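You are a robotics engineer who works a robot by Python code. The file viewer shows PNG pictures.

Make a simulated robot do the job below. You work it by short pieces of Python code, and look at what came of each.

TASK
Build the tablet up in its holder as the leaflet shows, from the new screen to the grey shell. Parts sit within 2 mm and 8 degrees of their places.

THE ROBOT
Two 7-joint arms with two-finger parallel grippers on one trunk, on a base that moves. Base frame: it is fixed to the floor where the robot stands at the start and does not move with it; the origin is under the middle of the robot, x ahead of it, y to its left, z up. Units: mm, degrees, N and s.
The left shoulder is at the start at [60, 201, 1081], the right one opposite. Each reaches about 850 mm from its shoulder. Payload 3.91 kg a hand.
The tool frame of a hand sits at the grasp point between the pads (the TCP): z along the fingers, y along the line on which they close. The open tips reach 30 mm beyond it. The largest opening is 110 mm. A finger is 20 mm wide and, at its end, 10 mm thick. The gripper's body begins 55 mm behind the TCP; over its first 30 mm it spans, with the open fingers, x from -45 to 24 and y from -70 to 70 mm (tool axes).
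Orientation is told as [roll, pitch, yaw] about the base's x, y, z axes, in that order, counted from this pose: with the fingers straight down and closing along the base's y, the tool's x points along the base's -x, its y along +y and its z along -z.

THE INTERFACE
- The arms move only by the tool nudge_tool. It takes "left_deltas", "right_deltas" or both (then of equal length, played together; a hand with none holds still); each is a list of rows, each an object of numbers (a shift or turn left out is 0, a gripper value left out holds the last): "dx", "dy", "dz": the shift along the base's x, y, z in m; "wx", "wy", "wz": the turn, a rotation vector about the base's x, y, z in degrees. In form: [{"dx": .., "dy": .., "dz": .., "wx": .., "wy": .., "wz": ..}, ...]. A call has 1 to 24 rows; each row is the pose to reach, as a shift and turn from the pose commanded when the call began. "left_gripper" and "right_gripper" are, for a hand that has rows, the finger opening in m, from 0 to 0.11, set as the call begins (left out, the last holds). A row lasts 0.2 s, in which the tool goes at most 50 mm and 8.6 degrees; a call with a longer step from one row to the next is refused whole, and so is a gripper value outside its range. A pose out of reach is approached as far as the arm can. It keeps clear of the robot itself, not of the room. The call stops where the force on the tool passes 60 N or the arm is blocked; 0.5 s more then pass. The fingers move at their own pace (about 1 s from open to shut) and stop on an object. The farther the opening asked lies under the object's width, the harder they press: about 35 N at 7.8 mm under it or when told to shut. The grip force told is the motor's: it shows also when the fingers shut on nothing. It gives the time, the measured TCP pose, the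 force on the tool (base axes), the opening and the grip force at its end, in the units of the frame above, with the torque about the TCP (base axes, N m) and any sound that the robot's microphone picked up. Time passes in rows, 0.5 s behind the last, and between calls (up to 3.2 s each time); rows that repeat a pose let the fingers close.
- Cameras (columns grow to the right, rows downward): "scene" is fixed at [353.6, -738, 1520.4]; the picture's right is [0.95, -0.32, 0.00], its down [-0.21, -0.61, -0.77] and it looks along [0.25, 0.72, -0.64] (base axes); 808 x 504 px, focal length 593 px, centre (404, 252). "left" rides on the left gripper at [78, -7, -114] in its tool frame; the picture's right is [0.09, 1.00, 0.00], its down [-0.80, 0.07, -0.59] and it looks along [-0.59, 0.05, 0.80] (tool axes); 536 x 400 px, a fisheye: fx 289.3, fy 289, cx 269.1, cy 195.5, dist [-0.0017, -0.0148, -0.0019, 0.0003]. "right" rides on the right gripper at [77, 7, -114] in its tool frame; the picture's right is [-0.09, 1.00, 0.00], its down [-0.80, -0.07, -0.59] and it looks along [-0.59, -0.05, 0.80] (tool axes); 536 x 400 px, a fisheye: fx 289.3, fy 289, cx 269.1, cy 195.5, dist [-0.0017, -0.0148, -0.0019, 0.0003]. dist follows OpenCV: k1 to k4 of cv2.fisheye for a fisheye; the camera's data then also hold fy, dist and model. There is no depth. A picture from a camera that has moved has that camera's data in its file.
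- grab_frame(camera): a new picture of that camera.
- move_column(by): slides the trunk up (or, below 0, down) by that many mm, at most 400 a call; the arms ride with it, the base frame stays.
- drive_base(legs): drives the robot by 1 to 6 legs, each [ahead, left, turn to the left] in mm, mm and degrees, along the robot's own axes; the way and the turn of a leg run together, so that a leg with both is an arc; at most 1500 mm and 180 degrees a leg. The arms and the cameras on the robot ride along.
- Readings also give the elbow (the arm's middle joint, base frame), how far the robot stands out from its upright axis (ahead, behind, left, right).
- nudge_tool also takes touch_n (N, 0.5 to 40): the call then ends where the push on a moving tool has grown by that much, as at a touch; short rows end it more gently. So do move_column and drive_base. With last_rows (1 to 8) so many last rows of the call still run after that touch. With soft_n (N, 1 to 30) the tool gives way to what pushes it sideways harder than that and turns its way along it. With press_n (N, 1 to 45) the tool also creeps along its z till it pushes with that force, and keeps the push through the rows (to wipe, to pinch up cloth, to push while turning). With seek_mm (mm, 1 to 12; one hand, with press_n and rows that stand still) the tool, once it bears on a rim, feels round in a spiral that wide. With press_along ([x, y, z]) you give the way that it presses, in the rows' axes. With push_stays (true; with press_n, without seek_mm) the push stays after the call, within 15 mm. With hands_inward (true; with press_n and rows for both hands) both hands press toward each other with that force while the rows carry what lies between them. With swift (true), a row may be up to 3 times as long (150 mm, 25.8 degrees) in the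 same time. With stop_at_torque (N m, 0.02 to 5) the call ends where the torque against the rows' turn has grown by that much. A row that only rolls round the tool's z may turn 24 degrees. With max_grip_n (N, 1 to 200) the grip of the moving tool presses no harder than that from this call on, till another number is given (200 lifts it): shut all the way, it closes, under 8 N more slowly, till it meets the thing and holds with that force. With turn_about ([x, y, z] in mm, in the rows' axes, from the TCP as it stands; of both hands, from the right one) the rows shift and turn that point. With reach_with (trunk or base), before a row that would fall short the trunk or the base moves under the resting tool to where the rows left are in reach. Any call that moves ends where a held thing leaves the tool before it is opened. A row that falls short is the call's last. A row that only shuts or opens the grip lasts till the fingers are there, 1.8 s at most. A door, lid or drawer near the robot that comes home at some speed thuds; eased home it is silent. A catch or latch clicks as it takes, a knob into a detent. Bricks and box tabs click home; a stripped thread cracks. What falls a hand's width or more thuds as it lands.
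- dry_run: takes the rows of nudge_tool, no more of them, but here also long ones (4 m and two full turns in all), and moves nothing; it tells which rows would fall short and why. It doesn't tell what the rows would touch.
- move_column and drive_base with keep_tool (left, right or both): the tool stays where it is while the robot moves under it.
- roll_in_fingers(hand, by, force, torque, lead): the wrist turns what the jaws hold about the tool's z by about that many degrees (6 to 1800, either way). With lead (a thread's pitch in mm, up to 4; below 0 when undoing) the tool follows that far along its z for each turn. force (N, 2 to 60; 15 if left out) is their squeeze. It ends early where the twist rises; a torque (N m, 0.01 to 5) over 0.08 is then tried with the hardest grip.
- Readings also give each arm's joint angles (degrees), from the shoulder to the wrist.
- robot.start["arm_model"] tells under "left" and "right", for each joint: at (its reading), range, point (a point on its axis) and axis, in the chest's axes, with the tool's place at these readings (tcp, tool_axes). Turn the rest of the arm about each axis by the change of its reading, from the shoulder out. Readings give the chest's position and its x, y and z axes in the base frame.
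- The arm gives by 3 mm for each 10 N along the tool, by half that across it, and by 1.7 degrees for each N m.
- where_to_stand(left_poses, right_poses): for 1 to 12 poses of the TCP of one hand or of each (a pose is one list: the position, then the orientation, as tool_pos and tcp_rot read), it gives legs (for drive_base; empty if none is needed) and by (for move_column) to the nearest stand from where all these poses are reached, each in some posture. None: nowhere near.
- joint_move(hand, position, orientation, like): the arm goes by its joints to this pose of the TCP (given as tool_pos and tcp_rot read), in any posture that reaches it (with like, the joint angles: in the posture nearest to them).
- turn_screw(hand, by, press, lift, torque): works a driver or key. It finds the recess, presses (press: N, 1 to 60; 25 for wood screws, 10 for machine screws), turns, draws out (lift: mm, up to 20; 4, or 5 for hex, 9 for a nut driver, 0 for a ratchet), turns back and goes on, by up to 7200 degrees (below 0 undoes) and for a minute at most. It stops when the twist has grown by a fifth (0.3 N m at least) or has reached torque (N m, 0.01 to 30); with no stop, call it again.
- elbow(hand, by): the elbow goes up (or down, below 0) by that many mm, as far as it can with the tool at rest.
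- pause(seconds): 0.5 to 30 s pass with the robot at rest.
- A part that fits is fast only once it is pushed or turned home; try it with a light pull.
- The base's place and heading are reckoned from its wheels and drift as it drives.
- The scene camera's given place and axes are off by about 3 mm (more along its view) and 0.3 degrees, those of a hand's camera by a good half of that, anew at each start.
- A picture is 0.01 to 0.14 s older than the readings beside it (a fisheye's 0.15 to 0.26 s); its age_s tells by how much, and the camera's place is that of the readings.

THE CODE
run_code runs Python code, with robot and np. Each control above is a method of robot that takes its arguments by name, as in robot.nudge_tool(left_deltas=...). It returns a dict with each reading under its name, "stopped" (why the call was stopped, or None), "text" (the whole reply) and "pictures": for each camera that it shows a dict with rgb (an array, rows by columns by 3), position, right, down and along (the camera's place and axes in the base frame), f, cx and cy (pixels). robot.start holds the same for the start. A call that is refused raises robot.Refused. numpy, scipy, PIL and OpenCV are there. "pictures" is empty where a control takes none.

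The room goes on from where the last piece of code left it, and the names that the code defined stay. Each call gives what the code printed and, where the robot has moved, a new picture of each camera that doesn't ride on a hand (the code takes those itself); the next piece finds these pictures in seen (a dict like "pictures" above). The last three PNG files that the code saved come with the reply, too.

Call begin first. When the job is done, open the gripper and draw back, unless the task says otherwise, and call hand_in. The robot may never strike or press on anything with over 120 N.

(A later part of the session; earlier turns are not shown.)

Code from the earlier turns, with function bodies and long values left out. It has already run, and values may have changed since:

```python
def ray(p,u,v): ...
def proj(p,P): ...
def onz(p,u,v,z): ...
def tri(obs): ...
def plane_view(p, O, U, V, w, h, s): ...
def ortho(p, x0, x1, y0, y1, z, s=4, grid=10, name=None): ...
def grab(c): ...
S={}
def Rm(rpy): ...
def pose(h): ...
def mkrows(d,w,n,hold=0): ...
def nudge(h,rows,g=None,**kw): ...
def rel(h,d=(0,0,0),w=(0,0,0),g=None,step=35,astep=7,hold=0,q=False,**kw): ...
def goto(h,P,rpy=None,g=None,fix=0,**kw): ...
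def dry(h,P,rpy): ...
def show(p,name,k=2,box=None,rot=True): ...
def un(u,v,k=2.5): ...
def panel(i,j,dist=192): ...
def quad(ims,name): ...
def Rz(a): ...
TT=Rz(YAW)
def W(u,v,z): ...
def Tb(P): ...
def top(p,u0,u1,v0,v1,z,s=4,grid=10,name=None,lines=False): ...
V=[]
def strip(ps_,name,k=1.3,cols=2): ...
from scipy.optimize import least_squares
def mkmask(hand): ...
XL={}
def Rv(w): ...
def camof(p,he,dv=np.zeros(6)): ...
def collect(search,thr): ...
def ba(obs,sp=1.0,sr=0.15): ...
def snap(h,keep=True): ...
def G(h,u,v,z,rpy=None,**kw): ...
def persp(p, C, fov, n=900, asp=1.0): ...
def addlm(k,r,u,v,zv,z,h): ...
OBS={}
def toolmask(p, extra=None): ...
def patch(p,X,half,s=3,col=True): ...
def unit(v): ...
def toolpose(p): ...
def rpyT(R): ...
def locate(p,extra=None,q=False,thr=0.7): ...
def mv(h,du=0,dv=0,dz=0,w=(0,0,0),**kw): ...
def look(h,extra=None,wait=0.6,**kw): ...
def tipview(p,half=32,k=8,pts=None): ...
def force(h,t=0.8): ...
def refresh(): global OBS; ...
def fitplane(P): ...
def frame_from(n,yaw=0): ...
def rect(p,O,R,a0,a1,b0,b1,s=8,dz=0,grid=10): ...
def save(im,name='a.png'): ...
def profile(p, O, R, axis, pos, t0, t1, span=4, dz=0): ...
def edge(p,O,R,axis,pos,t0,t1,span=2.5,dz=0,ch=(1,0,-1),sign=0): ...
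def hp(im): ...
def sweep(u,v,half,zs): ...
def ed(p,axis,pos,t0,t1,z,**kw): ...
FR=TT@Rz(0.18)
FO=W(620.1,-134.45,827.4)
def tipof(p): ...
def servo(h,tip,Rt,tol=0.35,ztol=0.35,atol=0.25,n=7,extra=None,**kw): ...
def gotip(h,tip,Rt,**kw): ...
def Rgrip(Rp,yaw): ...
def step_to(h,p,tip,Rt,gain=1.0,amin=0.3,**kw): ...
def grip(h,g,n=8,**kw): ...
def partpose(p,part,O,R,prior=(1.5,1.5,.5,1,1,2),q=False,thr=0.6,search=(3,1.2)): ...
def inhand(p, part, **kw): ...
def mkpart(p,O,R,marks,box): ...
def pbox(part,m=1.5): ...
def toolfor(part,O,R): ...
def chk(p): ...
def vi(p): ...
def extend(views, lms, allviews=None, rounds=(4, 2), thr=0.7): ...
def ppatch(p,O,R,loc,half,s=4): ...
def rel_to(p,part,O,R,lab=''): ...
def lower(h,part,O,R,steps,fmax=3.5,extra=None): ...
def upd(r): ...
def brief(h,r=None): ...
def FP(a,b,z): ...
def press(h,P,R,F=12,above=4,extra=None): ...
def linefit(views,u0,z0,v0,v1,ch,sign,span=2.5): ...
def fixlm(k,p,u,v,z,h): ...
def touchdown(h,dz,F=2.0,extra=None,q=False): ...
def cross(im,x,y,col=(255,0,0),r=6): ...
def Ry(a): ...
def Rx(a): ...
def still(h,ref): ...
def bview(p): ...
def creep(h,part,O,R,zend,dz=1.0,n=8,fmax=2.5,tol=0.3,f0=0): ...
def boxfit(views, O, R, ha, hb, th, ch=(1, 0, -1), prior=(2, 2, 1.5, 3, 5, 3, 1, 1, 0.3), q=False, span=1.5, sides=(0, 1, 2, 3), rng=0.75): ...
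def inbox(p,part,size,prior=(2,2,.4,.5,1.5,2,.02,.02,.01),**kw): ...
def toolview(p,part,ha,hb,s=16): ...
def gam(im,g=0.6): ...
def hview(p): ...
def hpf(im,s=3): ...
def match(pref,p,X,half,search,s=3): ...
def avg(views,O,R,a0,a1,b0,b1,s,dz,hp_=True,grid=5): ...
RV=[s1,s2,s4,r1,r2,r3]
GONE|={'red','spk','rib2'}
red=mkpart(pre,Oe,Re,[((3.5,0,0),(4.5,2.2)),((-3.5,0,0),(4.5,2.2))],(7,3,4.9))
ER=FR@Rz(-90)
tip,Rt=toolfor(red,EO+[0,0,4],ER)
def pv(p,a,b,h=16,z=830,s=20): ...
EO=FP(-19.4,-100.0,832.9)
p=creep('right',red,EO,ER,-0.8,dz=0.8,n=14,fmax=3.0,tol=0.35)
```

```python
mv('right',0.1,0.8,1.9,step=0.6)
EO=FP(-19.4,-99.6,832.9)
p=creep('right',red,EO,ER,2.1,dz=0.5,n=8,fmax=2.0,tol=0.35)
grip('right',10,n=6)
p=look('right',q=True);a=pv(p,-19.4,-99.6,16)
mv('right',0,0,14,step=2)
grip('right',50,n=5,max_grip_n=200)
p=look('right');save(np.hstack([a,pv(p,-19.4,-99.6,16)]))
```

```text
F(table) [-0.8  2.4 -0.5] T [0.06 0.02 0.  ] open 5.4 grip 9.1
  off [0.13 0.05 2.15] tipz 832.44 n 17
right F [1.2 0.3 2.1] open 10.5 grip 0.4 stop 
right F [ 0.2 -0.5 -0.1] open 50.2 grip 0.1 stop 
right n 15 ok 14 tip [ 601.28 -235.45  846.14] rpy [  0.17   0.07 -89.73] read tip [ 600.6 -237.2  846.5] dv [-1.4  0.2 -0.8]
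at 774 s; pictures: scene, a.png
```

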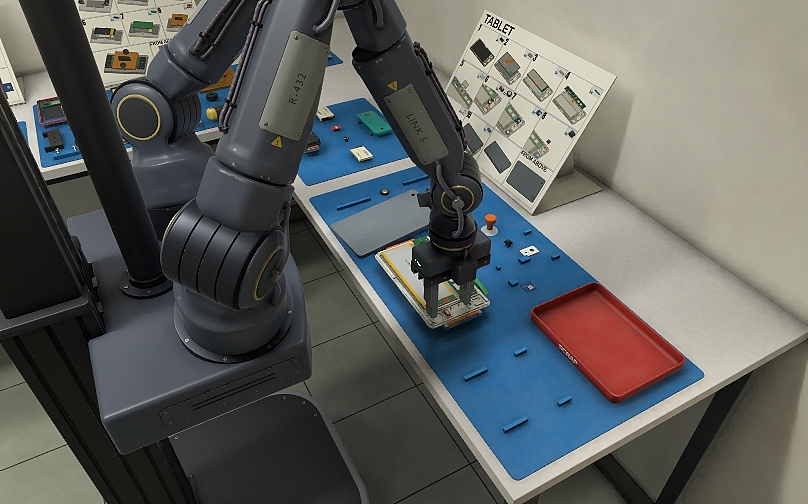

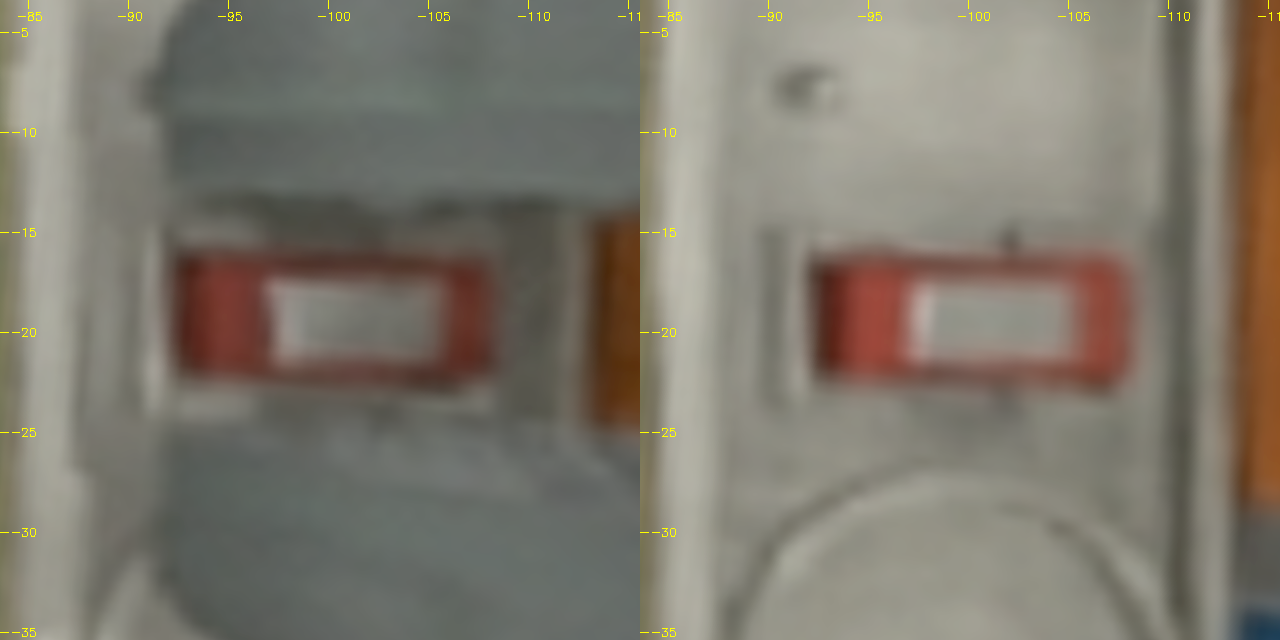

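```python
def press(h,P,R,F=7,above=3.5,extra=None,up=18):
    if S[h+'_opening']>1: grip(h,0,n=8,max_grip_n=40)
    gotip(h,P+[0,0,above+5],R,step=8)
    p=servo(h,P+[0,0,above],R,tol=0.9,ztol=1.2,atol=0.6,n=3,extra=extra,step=3,touch_n=3)
    f0=force(h,0.5)
    mv(h,0,0,-above-3,step=0.6,touch_n=3)
    for i in range(8):
        mv(h,0,0,-1.0,step=0.5);f=force(h,0.5);p=look(h,extra,wait=0,q=True);print('     tip',(FR.T@(tipof(p)-FO))[:2].round(2),tipof(p)[2].round(2),len(p['names']))
        if f[2]-f0[2]>F: break
    mv(h,0,0,up,step=4)
    return p
press('right',FP(-20.5,-99.6,832.9),Rgrip(FR,-90));
```

```text
right F [ 0.2 -0.3 -0.6] open 0.1 grip 27.4 stop 
  servo n 17 err [-1.65 -2.46 -4.77] [-0.31  0.22 -0.17]
  servo n 17 err [ 0.84 -0.11 -0.83] [-0.03 -0.14  0.23]
   F(table) [-0.7 -0.6 -0.3] T [-0.02 -0.03 -0.02] open 0.1 grip 27.7
right F [0.9 0.3 0.1] open 0.1 grip 27.2 stop stopped in row 7 (right hand): the force on the tool changed by as much as was asked; the 
   F(table) [-1.1  1.1  4.2] T [0.02 0.04 0.02] open 0.1 grip 27.1
     tip [-21.43 -99.37] 833.81 17
   F(table) [-2.1 -0.8  8.3] T [ 0.02  0.06 -0.01] open 0.1 grip 27.0
     tip [-21.43 -99.38] 833.77 17
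at 785 s; pictures: scene
```

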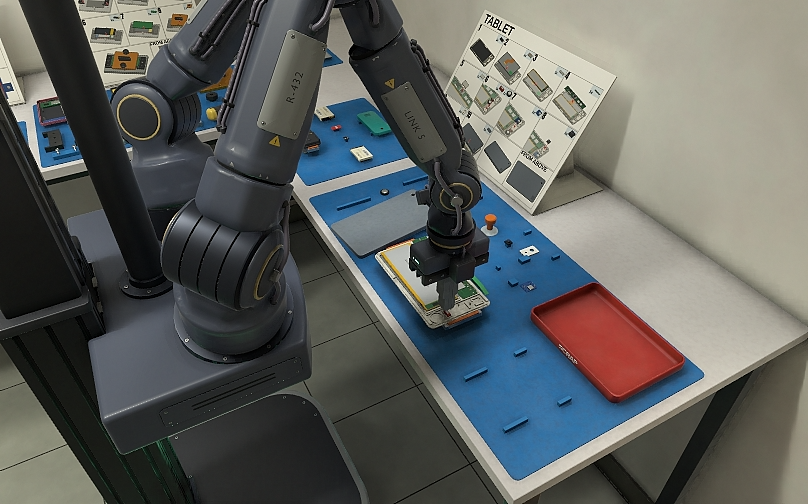

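```python
press('right',FP(-19,-62,834.5),Rgrip(FR,-90),F=16)
gotip('right',FP(-20,-100,880),Rgrip(FR,-30),g=110,max_grip_n=200)
G('right',620,-225,890,[0,0,60],q=True)
G('right',610,-205,890,[0,-25,90],q=True)
G('right',605,-195,876,[0,-48,90],q=True);p=look('right')
save(persp(p,FP(-20,-99.6,830),70,1200,0.5))
```

```text
servo n 11 err [-0.24 -1.54 -5.79] [ 0.01 -0.13  0.24]
  servo n 10 err [-0.22  0.73  0.21] [-0.12 -0.06  0.26]
   F(table) [-0.2  0.3 -0.5] T [-0.   -0.01 -0.01] open 0.1 grip 27.8
right F [-0.6 -0.7  1.9] open 0.1 grip 27.0 stop stopped in row 7 (right hand): the force on the tool changed by as much as was asked; the 
   F(table) [ 1.1 -0.1  4.7] T [ 0.01 -0.03 -0.02] open 0.1 grip 27.4
     tip [-18.32 -62.06] 835.74 9
   F(table) [3.7 0.4 4.5] T [-0.01 -0.11 -0.01] open 0.1 grip 27.4
     tip [-18.49 -62.37] 835.26 9
   F(table) [0.1 0.3 6.9] T [ 0.01 -0.02  0.  ] open 0.1 grip 26.9
     tip [-18.47 -62.38] 835.2 9
   F(table) [ 0.2 -0.3 11.1] T [-0.03  0.    0.02] open 0.1 grip 27.3
     tip [-18.48 -62.37] 835.18 9
   F(table) [-0.7 -0.3 12.9] T [ 0.02 -0.01  0.01] open 0.1 grip 27.7
     tip [-18.47 -62.36] 835.12 9
   F(table) [-3.5 -0.2 21.1] T [-0.03  0.08  0.01] open 0.1 grip 27.3
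     tip [-18.46 -62.31] 835.2 9
right n 6 ok 5 tip [ 605.71 -170.39  857.74] rpy [  0.18 -47.67  90.01] read tip [ 605.6 -171.6  858.8] dv [-1.1 -1.  -1.5]
at 808 s; pictures: scene, a.png
```

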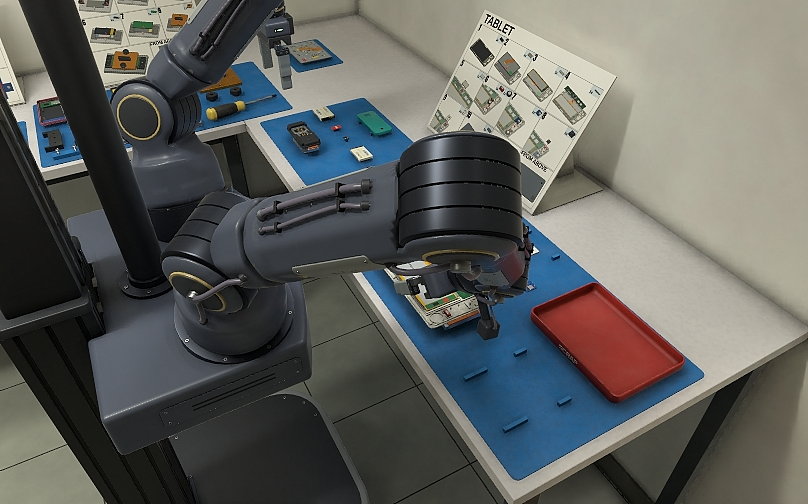

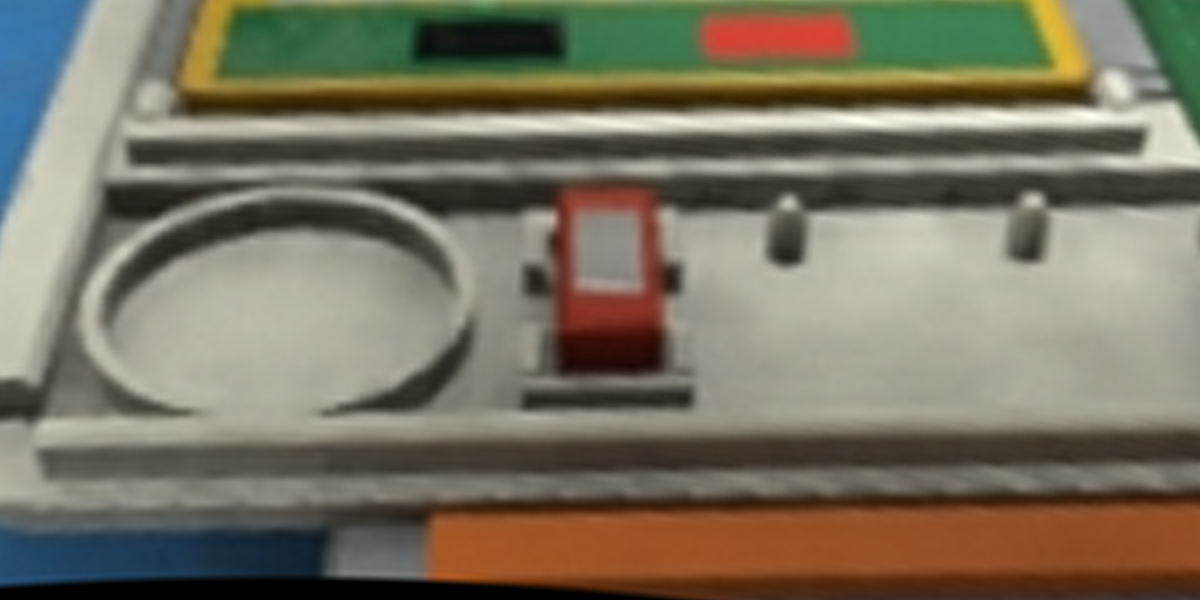

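```python
G('right',620,-170,900,[0,-15,90],q=True)
G('right',684,152,910,[0,0,90],g=32,q=True)
def circfit(views,O,r,dz=0,ch=(0,0,1),sign=1,n=16,fitz=False,sector=None):
    x=np.zeros(4);ob=[]
    for p in views:
        for ang in np.arange(n)*360/n:
            R=TT@Rz(ang)
            if sector is not None and not sector(R[:,0],unit((O-p['position'])*[1,1,0])): continue
            uv=proj(p,O+R[:,0]*r)
            if not(3<uv[1]<200) or not p['mask'][int(uv[1]),int(uv[0])]: continue
            e_=edge(p,O,R,0,r,-0.8,0.8,1.6,ch=ch,sign=sign)
            if np.isfinite(e_): ob.append((p,unit(O+R[:,0]*e_-p['position'])))
    def res(x):
        return np.r_[[(np.linalg.norm((p['position']+d*(O[2]+x[2]-p['position'][2])/d[2]-O-x[:3])[:2])-r-x[3])/0.15 for p,d in ob],x/[2,2,1.5 if fitz else .01,.5]]
    x=least_squares(res,x,loss='soft_l1').x
    print('  circle',Tb(O+x[:3]).round(2),'dia',round(2*(r+x[3]),2),'n',len(ob),'mad',(np.median(np.abs(res(x)[:-4]))*.15).round(2));return O+x[:3]
Rg=TT@Rm([0,0,90])
Ok=circfit(RV,W(684.2,152.1,803.0),9.9,fitz=True)
Ok=circfit(RV,Ok,9.9,fitz=True)
gotip('right',np.r_[Ok[:2],815],Rg,step=12)
p=servo('right',np.r_[Ok[:2],809],Rg,tol=0.6,ztol=1.5,atol=0.4,n=4,step=2,touch_n=3)
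p=touchdown('right',10,F=1.5);pm=p;print(p['names'])
show(p,'a.png',4,(150,20,400,200))
```

```text
circle [684.54 152.1  804.43] dia 20.27 n 96 mad 0.11
  circle [684.57 152.1  804.57] dia 20.28 n 96 mad 0.14
  servo n 5 err [ 1.94 -2.36 -4.9 ] [-0.03 -0.32  0.06]
  servo n 4 err [ 0.55  0.01 -0.8 ] [-0.08  0.35  0.08]
   F(table) [ 0.6 -0.1  0.5] T [ 0.03 -0.01  0.03] open 31.9 grip 0.0
right F [0.  0.1 2.4] open 31.9 grip 0.2 stop stopped in row 15 (right hand): the force on the tool changed by as much as was asked; the
   F(table) [-0.2  0.1  1.8] T [-0.01  0.06  0.  ] open 31.9 grip 0.1
   F(table) [-0.5  0.6  1.9] T [-0.04  0.01  0.01] open 31.9 grip 0.0
   F(table) [-2.5 -0.5  4.9] T [-0.05  0.15  0.  ] open 32.4 grip 1.0
right n 3 ok 3 tip [683.91 151.52 802.11] rpy [-0.07 -0.13 89.94] read tip [684.2 151.8 802.3] dv [-0.  -0.9  0. ]
['hole', 'shc', 'spk2']
at 823 s; pictures: scene, a.png
```

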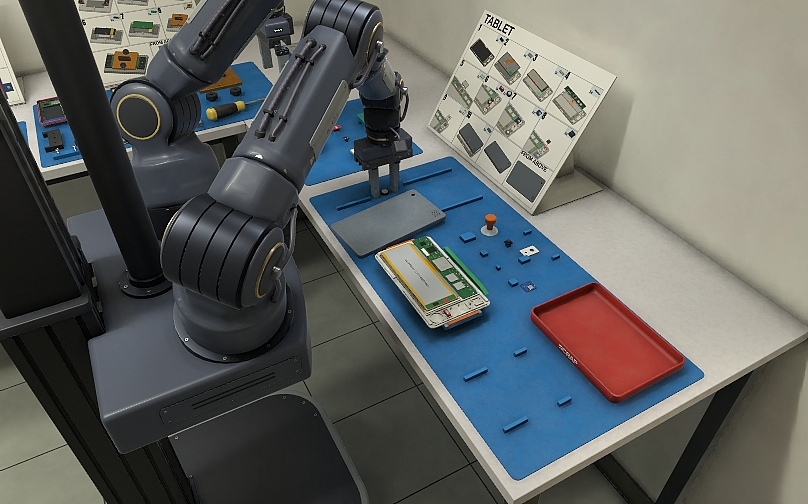

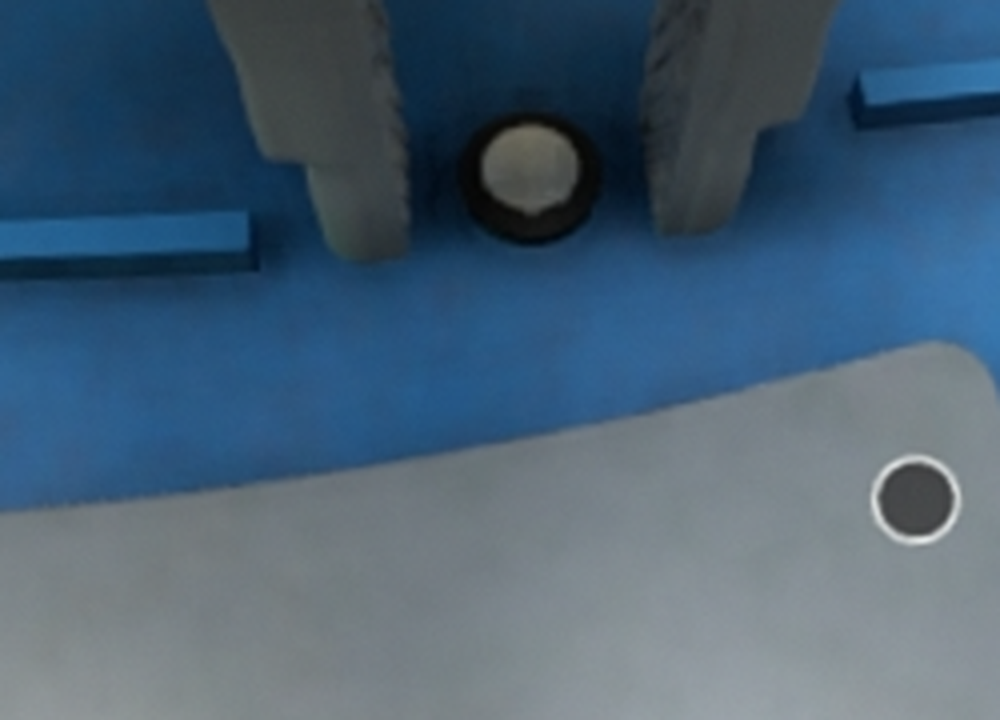

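```python
T_=np.r_[Ok[:2],802.9]
mv('right',0.5,0.4,2.2,step=0.7)
p=servo('right',T_,Rg,tol=0.5,ztol=0.22,atol=0.5,n=9,step=1,touch_n=4);pre=p
Ok2=np.r_[Ok[:2],804.5]
spk=mkpart(pre,Ok2,TT.copy(),[((0,0,2),(6.5,8)),((0,-8,-1),(6,3.5)),((0,9,0),(6,3))],(10,10,2.6));print(spk['o'].round(2))
GONE.add('spk2')
grip('right',12,n=12,max_grip_n=7)
p=look('right',pbox(spk));inhand(p,spk,prior=(1.5,1.5,.01,.01,.01,.01));print(tipof(pre)[2],tipof(p)[2]);a=toolview(p,spk,18,18,18)
mv('right',0,0,10,step=1.5);force('right')
p=look('right',pbox(spk));inhand(p,spk,prior=(1.5,1.5,.01,.01,.01,.01))
save(gam(np.hstack([a,toolview(p,spk,18,18,18)])))
```

```text
servo n 3 err [0.09 0.9  0.27] [-0.06  0.24  0.06]
  servo n 4 err [-0.49 -0.6   0.2 ] [-0.11  0.36  0.11]
  servo n 4 err [-0.5  -0.62  0.22] [-0.11  0.36  0.11]
  servo n 4 err [ 0.37  0.62 -0.32] [ 0.13 -0.45  0.07]
  servo n 4 err [-0.54 -0.29 -0.27] [ 0.07  0.13 -0.43]
  servo n 4 err [-0.42  0.6  -0.31] [0.05 0.06 0.12]
  servo n 4 err [ 0.5  -0.25  0.2 ] [0.05 0.07 0.08]
  servo n 4 err [ 0.5  -0.19  0.17] [0.06 0.06 0.09]
[ 0.19 -0.5  28.23]
right F [0.3 0.1 0. ] open 19.0 grip 5.8 stop 
right n 4 ok 4 tip [684.25 152.88 802.66] rpy [-0.01  0.04 89.86] read tip [683.8 153.7 802.9] dv [-0.7 -0.9 -0.7]
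  part shift [-0.36 -0.61 -0.   -0.    0.    0.  ] scores [0.95, 0.97, 0.98] res [0.11 0.02 0.1 ]
  in tool [ 0.8  -0.14 28.23] part at [684.39 152.09 804.44] [ 0.02  0.05 -0.05]
802.7251193026963 802.6638921409785
   F(table) [-0.4 -0.1  0.1] T [ 0.01  0.04 -0.04] open 19.0 grip 6.2
right n 4 ok 4 tip [685.23 152.39 812.96] rpy [-0.01  0.13 89.93] read tip [684.9 152.2 812.9] dv [-0.5 -1.  -0.1]
  part shift [ 0.06  0.03 -0.   -0.   -0.    0.  ] scores [0.95, 0.83, 0.99] res [0.06 0.22 0.21]
  in tool [ 0.77 -0.19 28.23] part at [685.42 151.63 814.74] [-0.07  0.05  0.02]
at 841 s; pictures: scene, a.png
```

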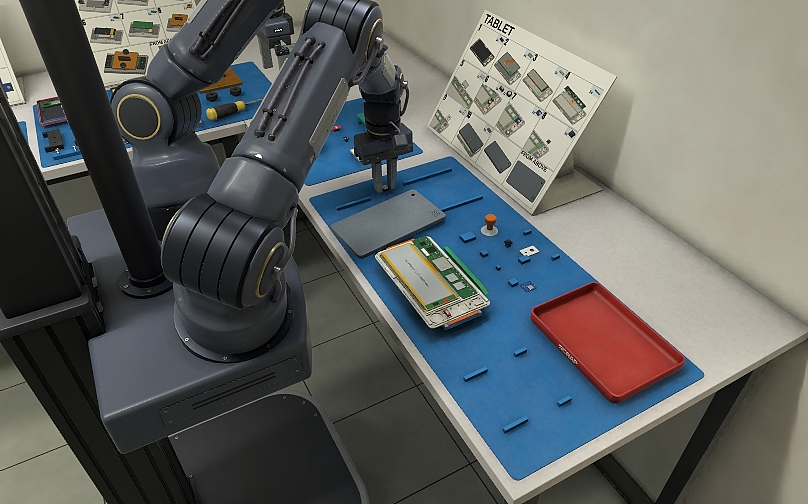

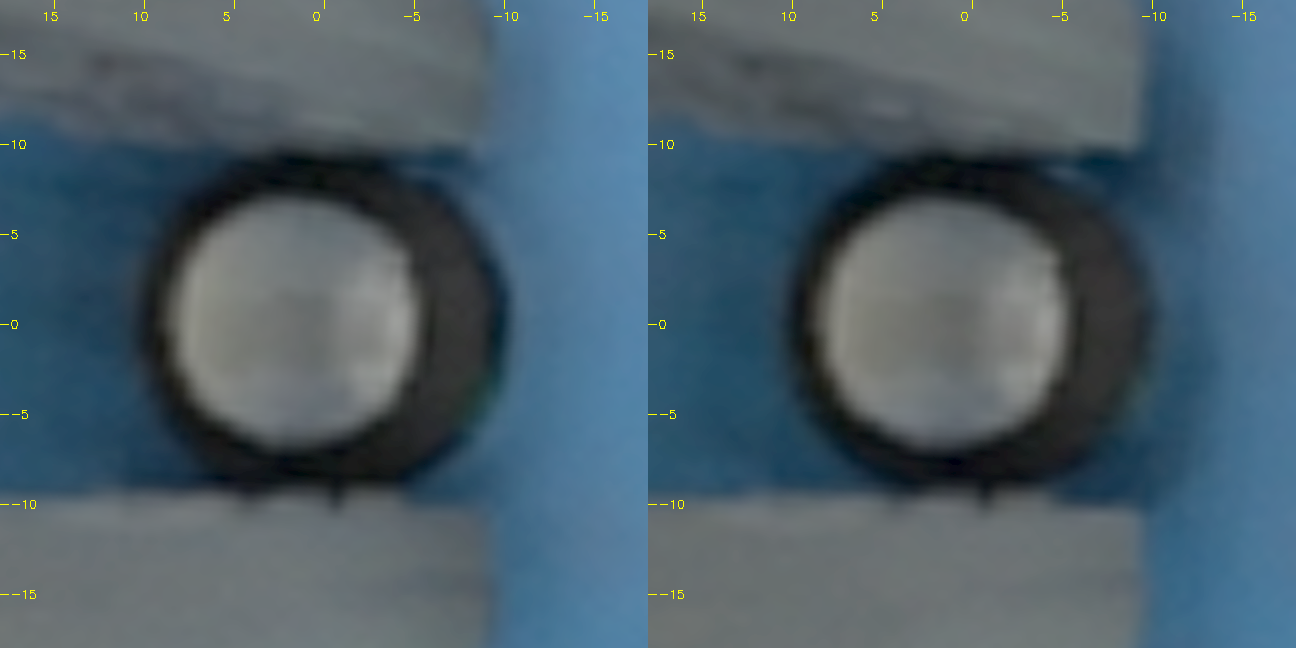

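```python
spk['o']=np.array([0.75,-0.1,28.23])
GONE|={'g_vib'}
KO=FP(-38.45,-99.56,834.45);KR=FR@Ry(-4)
mv('right',0,0,55,step=10)
tip,Rt=toolfor(spk,KO+[0,0,35],KR);gotip('right',tip,Rt,step=25)
tip,Rt=toolfor(spk,KO+[0,0,9],KR);gotip('right',tip,Rt,step=8)
GONE|={'g_ring'}
p=look('right',pbox(spk));print(p['names']);inhand(p,dict(spk),prior=(1.5,1.5,.01,.01,.01,.01))
tip,Rt=toolfor(spk,KO+[0,0,4],KR)
step_to('right',p,tip,Rt,step=1.5)
p=creep('right',spk,KO,KR,-1,dz=1.0,n=14,fmax=1.8,tol=0.3)
save(pv(p,-38.3,-99.6,20))
```

```text
right n 8 ok 7 tip [ 583.31 -231.54  841.34] rpy [-4.22 -0.05 90.03] read tip [ 582.3 -232.9  842. ] dv [-0.4  0.9 -0.4]
['blue', 'b3', 'g_smd', 'g_cl1', 'g_wall', 'g_cam', 'g_NR', 'g_FR']
  part shift [ 0.01 -0.07 -0.   -0.    0.    0.  ] scores [0.76, 0.81, 0.77] res [0.1  0.16 0.19]
  in tool [ 0.82 -0.11 28.23] part at [ 583.29 -232.36  843.11] [ 0.1  -4.16  0.11]
   F(table) [ 0.4 -0.9  0.3] T [-0.04  0.04 -0.01] open 19.0 grip 6.8
  off [ 0.17 -0.09  5.18] tipz 837.86 n 7
   F(table) [ 0.  -0.5  0.6] T [ 0.04 -0.01  0.  ] open 19.0 grip 6.6
  off [ 0.89 -0.7   4.3 ] tipz 836.98 n 7
   F(table) [ 0.7  0.4 -0.8] T [0.02 0.01 0.  ] open 19.0 grip 6.3
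  off [ 0.89 -0.7   4.3 ] tipz 836.98 n 7
   F(table) [0.7 0.5 0. ] T [-0.   -0.03 -0.02] open 19.0 grip 6.0
  off [-0.6  -0.69  3.85] tipz 836.53 n 7
   F(table) [ 0.8  0.4 -0.8] T [-0.02 -0.05 -0.01] open 19.0 grip 6.2
  off [0.48 0.03 4.75] tipz 837.43 n 7
   F(table) [ 1.2 -0.1  0. ] T [ 0.01 -0.03  0.  ] open 19.0 grip 6.6
  off [-0.24  0.19  3.69] tipz 836.37 n 7
   F(table) [ 0.2 -0.  -0.1] T [-0.02  0.01  0.03] open 19.0 grip 6.2
  off [0.79 0.67 2.38] tipz 835.06 n 7
   F(table) [-0.6 -0.4  0.1] T [-0.01  0.02  0.01] open 19.0 grip 6.6
  off [-1.4   0.33  2.39] tipz 835.07 n 8
   F(table) [ 0.9 -0.3  0. ] T [-0.   -0.01 -0.02] open 19.0 grip 6.3
  off [-0.2   0.59  1.18] tipz 833.86 n 7
   F(table) [-0.8  0.   0.7] T [ 0.03 -0.    0.01] open 19.0 grip 6.7
  off [-0.19  0.64  0.49] tipz 833.17 n 6
   F(table) [-0.7  0.9 -0.3] T [0.05 0.04 0.02] open 19.0 grip 6.1
  off [-0.11 -0.38  0.7 ] tipz 833.38 n 6
   F(table) [ 0.5 -0.6  3.9] T [0.03 0.01 0.  ] open 19.0 grip 6.1
  off [-0.12 -0.39  0.54] tipz 833.22 n 6
at 865 s; pictures: scene, a.png
```

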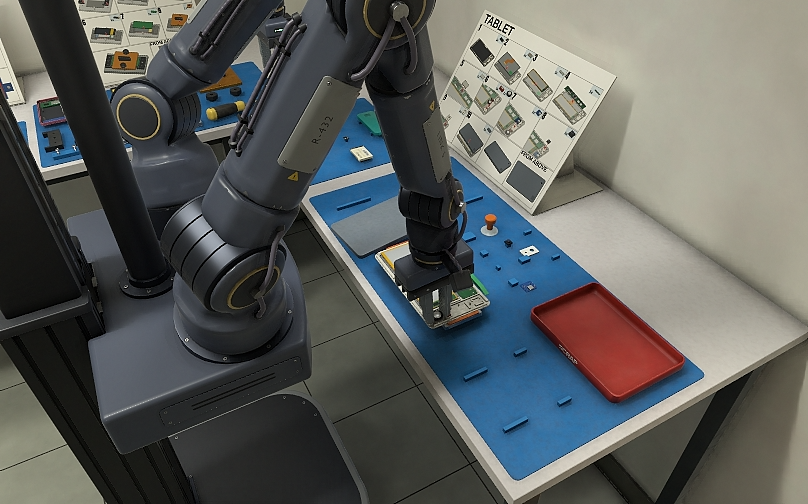

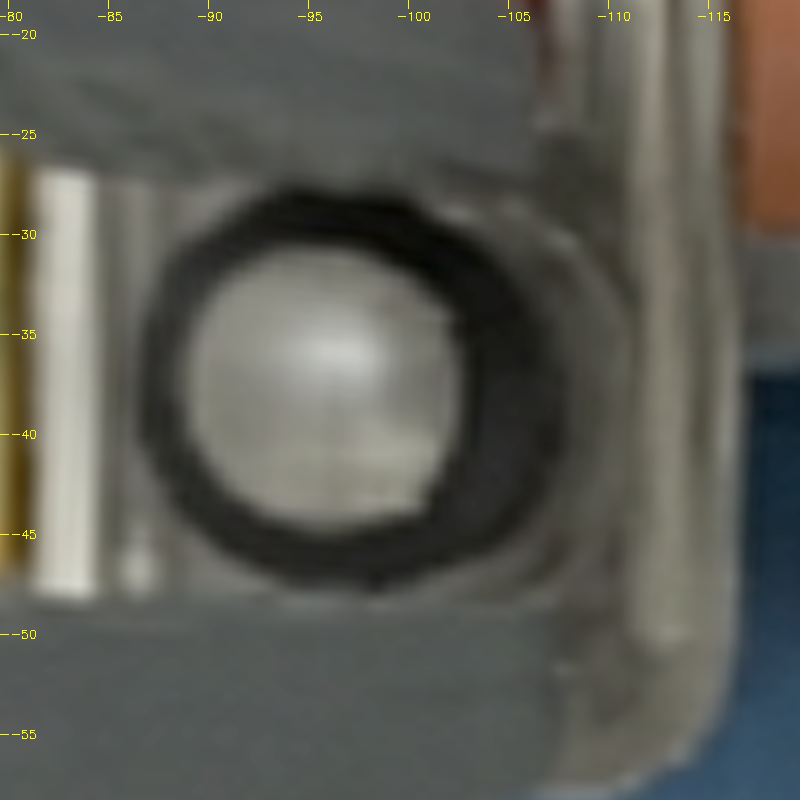

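```python
spk['o']=np.array([0.0,-0.1,28.23])
mv('right',0,-0.3,1.4,step=0.6)
p=creep('right',spk,KO,KR,0.6,dz=0.6,n=12,fmax=2.0,tol=0.25)
a=pv(p,-38.3,-99.6,16)
save(a)
```

```text
F(table) [0.2 0.8 2.1] T [ 0.03 -0.    0.01] open 18.9 grip 6.8
  off [-0.15  0.35  0.65] tipz 833.33 n 6
at 866 s; pictures: scene, a.png
```

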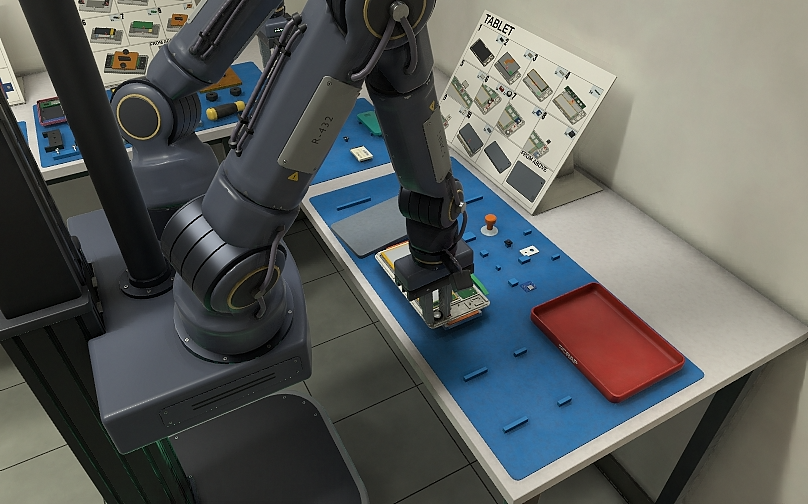

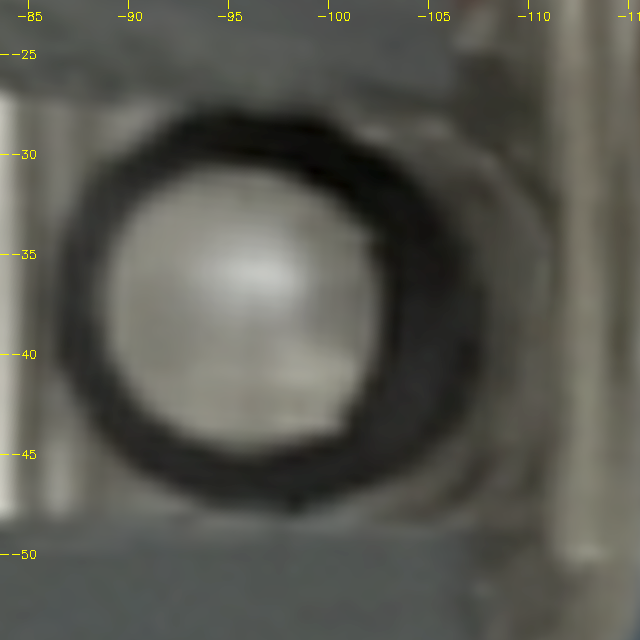

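```python
mv('right',0,-0.3,1.2,step=0.6)
p=creep('right',spk,KO,KR,0.9,dz=0.6,n=14,fmax=2.2,tol=0.25)
save(pv(p,-38.3,-99.6,16))
```

```text
F(table) [ 0.3  0.1 -0.2] T [0.   0.01 0.  ] open 19.0 grip 6.8
  off [0.68 0.34 1.11] tipz 833.79 n 6
   F(table) [0.7 0.5 0. ] T [-0.01 -0.04 -0.01] open 19.0 grip 6.2
  off [ 1.34 -0.38  1.17] tipz 833.85 n 6
   F(table) [-0.8  0.1  0.2] T [-0.01 -0.04  0.03] open 19.0 grip 6.2
  off [-0.16 -0.28  1.52] tipz 834.2 n 6
   F(table) [-0.  -0.9 -0.1] T [-0.02 -0.02  0.01] open 19.0 grip 6.4
  off [-0.56 -0.03  1.34] tipz 834.02 n 7
   F(table) [-0.7 -0.5  0.8] T [ 0.    0.03 -0.01] open 19.0 grip 6.3
  off [-0.56 -0.02  1.34] tipz 834.01 n 7
   F(table) [-0.1 -0.7  0.1] T [-0.05  0.01 -0.01] open 19.0 grip 7.0
  off [0.62 0.28 1.32] tipz 834.0 n 6
   F(table) [ 0.6  0.1 -0.6] T [-0.01 -0.03  0.  ] open 19.0 grip 6.2
  off [-0.32 -0.44  1.35] tipz 834.03 n 6
right F [-0.1  0.   2.1] open 19.0 grip 6.6 stop stopped in row 1 (right hand): the force on the tool changed by as much as was asked; the 
   F(table) [ 0.1 -0.5  0.9] T [-0.1  -0.02  0.  ] open 19.0 grip 6.2
  off [ 0.08 -0.12  0.26] tipz 832.93 n 6
at 877 s; pictures: scene, a.png
```

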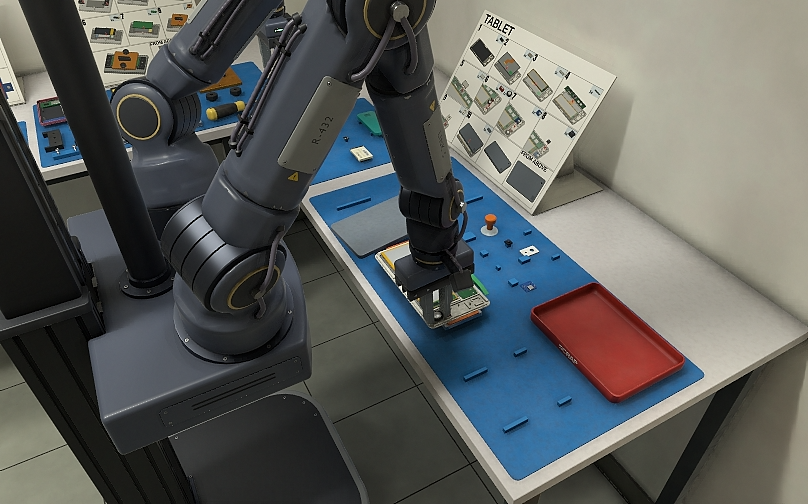

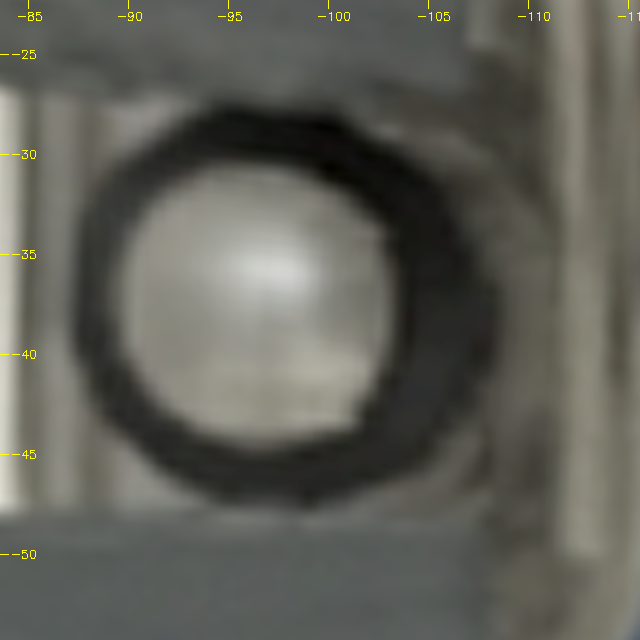

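```python
grip('right',23.5,n=6)
p=look('right',q=True);a=pv(p,-38.3,-99.6,16)
mv('right',0,0,14,step=2)
gotip('right',FP(-30,-60,850),Rgrip(FR,90),g=70,max_grip_n=200,step=10)
p=look('right');save(np.hstack([a,pv(p,-34.3,-99.6,16)]))
```

```text
right F [1.  0.8 2. ] open 23.1 grip 0.1 stop 
right n 13 ok 11 tip [ 592.07 -193.13  849.5 ] rpy [ 0.12  0.03 90.15] read tip [ 592.4 -194.   848.6] dv [-0.3 -0.8 -0.3]
at 883 s; pictures: scene, a.png
```

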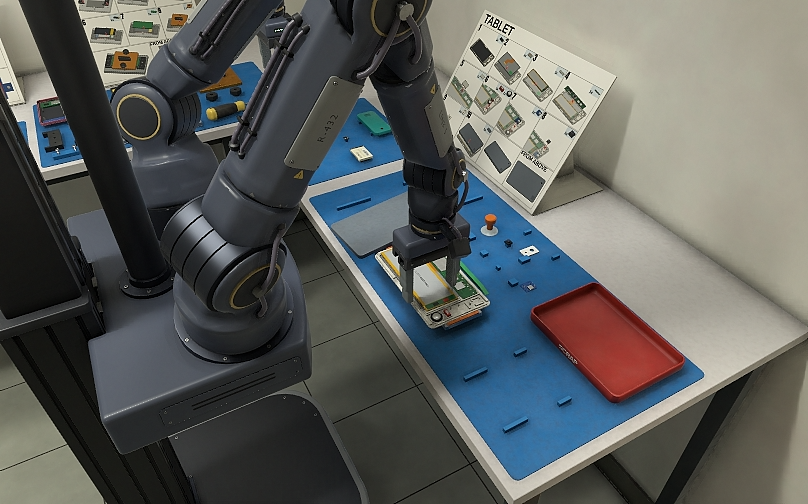

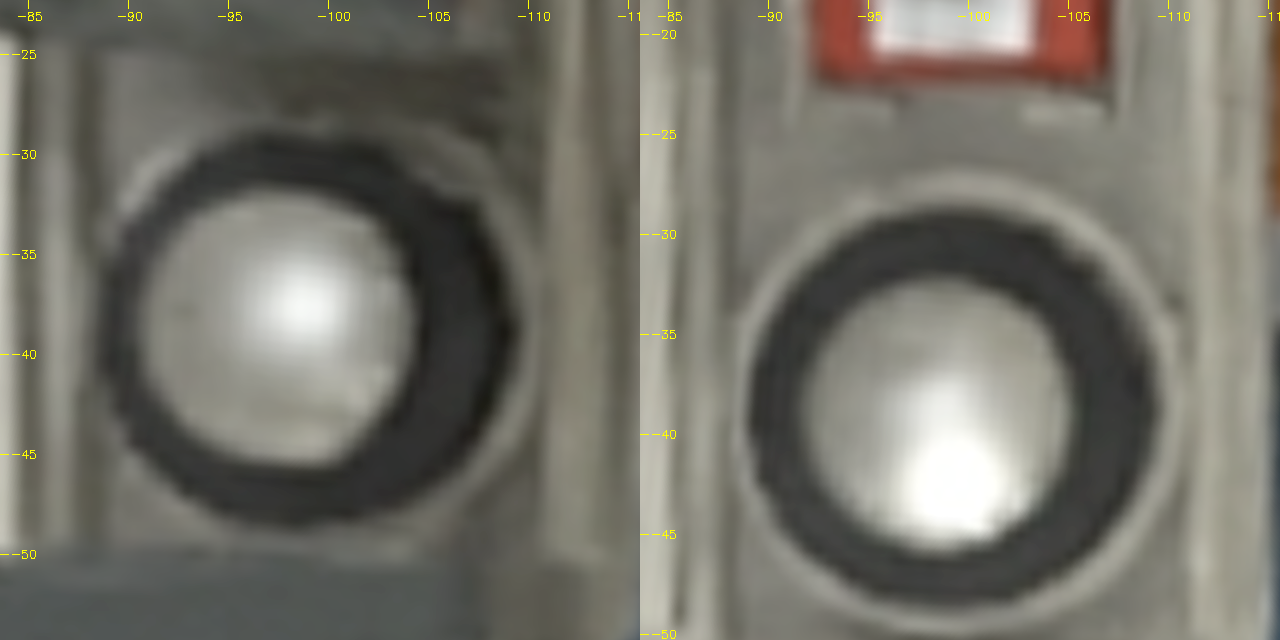

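```python
print({k:(Tb(XL[k]).round(1).tolist(),len(OBS.get(k,[]))) for k in XL if k not in GONE})
```

```text
{'hole': ([723.3, 98.5, 817.4], 14), 'grille': ([731.0, 21.7, 817.2], 17), 'brk': ([839.8, -149.5, 804.4], 17), 'brk2': ([825.3, -149.6, 804.4], 20), 'brkFL': ([849.0, -140.2, 804.6], 16), 'blue': ([775.4, -223.0, 804.5], 21), 'cam': ([810.3, -115.6, 810.6], 16), 'b1': ([754.8, -116.9, 810.1], 13), 'b2': ([754.6, -161.2, 810.9], 7), 'b3': ([754.9, -205.3, 809.7], 26), 'b4': ([864.3, -103.9, 807.9], 7), 'b5': ([863.5, -187.3, 809.1], 6), 'frFL': ([672.9, -50.2, 828.7], 7), 'frNL': ([567.5, -50.9, 829.0], 5), 'ribN': ([568.1, 143.4, 805.9], 0), 'ribF': ([644.4, 144.0, 808.9], 6), 'n1': ([673.8, -118.7, 827.8], 10), 'clL1': ([649.5, -41.4, 826.7], 5), 'clL2': ([590.5, -41.3, 826.5], 5), 'scrap': ([735.4, -390.1, 812.1], 1), 'rbRf': ([605.0, -441.0, 809.8], 3), 'rbRn': ([569.0, -441.0, 809.8], 3), 'rbLn': ([568.0, -342.5, 809.8], 2), 'f_c1': ([653.1, -65.1, 832.2], 5), 'f_c2': ([658.2, -86.7, 832.1], 6), 'f_cn': ([644.0, -81.4, 833.8], 5), 'f_t1': ([602.9, -107.3, 835.3], 1), 'f_b1': ([629.7, -55.5, 834.0], 2), 'spL': ([701.9, -67.9, 806.1], 15), 'g_red': ([612.7, -210.7, 834.5], 12), 'g_redF': ([617.7, -209.4, 834.3], 13), 'g_blk': ([593.4, -210.7, 834.5], 11), 'g_b1': ([628.6, -205.1, 834.4], 13), 'g_b2': ([577.0, -204.9, 834.4], 10), 'g_wb': ([650.7, -192.3, 833.3], 10), 'g_wa': ([644.8, -177.1, 833.4], 9), 'g_smd': ([664.4, -202.9, 832.1], 10), 'g_smd2': ([664.4, -185.8, 832.1], 7), 'g_cl1': ([650.6, -252.5, 826.2], 7), 'g_cl2': ([591.2, -253.0, 827.7], 3), 'g_wall': ([640.5, -233.6, 828.6], 5), 'g_cam': ([659.2, -234.0, 830.3], 8), 'g_txt': ([603.2, -160.9, 834.6], 8), 'g_NR': ([566.4, -245.1, 827.2], 9), 'g_FR': ([674.9, -245.1, 827.9], 11), 'shc': ([733.1, 115.0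, 817.1], 11), 'rib2e': ([734.6, 159.8, 809.2], 8)}
at 883 s; pictures: none, as the robot has not moved
```

```python
p=press('right',FP(-38.4,-99.56,833.5),Rgrip(FR,90),F=6)
G('right',610,-205,890,[0,-25,90],q=True); G('right',605,-195,876,[0,-48,90],q=True)
p=look('right')
save(gam(persp(p,FP(-5,-99.5,830),120,1100,0.55),0.8),'a.png')
```

```text
right F [-0.1  0.4 -0.1] open 0.0 grip 27.2 stop 
  servo n 9 err [-1.75  0.5  -5.86] [0.13 0.12 0.12]
  servo n 8 err [ 1.64  0.92 -2.08] [-0.13  0.26 -0.03]
  servo n 7 err [ 0.26  0.09 -0.5 ] [-0.24  0.18 -0.07]
   F(table) [-0.3  0.  -0.5] T [0.01 0.04 0.02] open 0.0 grip 27.2
right F [-0.8  0.6  1.9] open 0.0 grip 27.5 stop stopped in row 4 (right hand): the force on the tool changed by as much as was asked; the 
   F(table) [ 0.4 -0.2  2.3] T [-0.03 -0.01  0.03] open 0.0 grip 27.0
     tip [-38.9 -99.1] 835.37 7
   F(table) [ 3.  -0.6  4.8] T [-0.03 -0.1   0.  ] open 0.0 grip 27.6
     tip [-38.81 -98.85] 834.87 7
   F(table) [0.5 0.4 7.4] T [0.02 0.02 0.  ] open 0.0 grip 27.6
     tip [-38.9 -98.9] 834.89 7
locate: too few 1
at 901 s; pictures: scene, a.png
```

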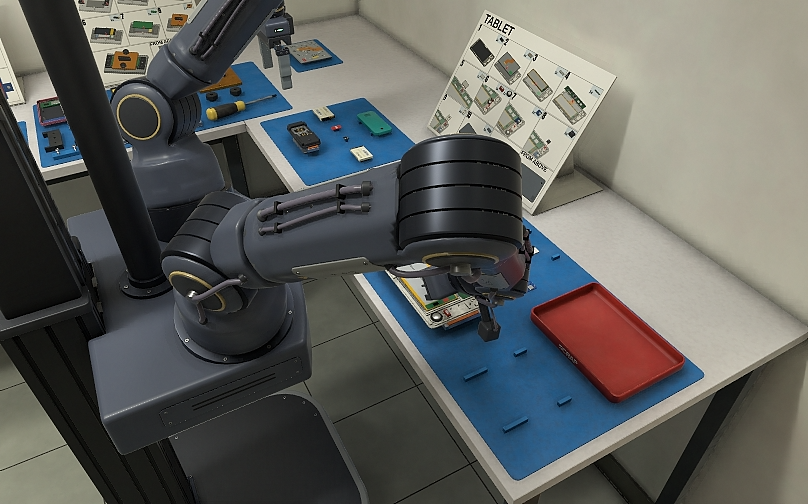

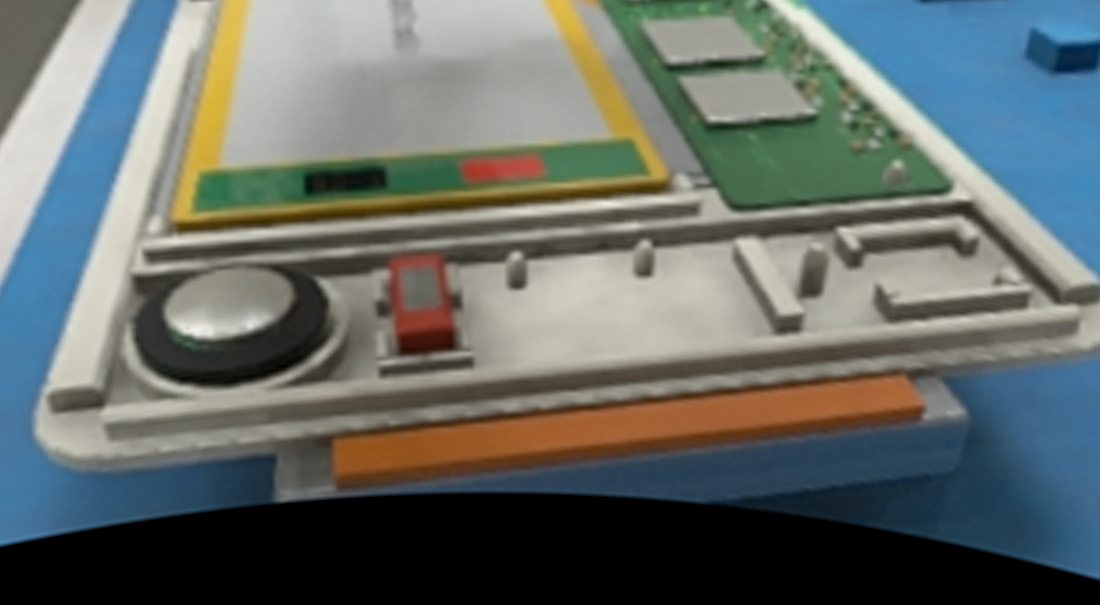

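```python
G('right',610,-205,900,[0,-20,90],q=True,g=25,max_grip_n=200)
G('right',700,-215,915,[0,0,90],q=True)
G('right',775.5,-229,880,[0,0,90],q=True)
q1=look('right');V.append(q1)
show(q1,'a.png',2)
save(gam(top(q1,740,810,-260,-190,803,s=14,grid=5),0.8),'b.png')
print(q1['names'])
```

```text
locate: too few 0
[]
at 905 s; pictures: scene, a.png, b.png
```

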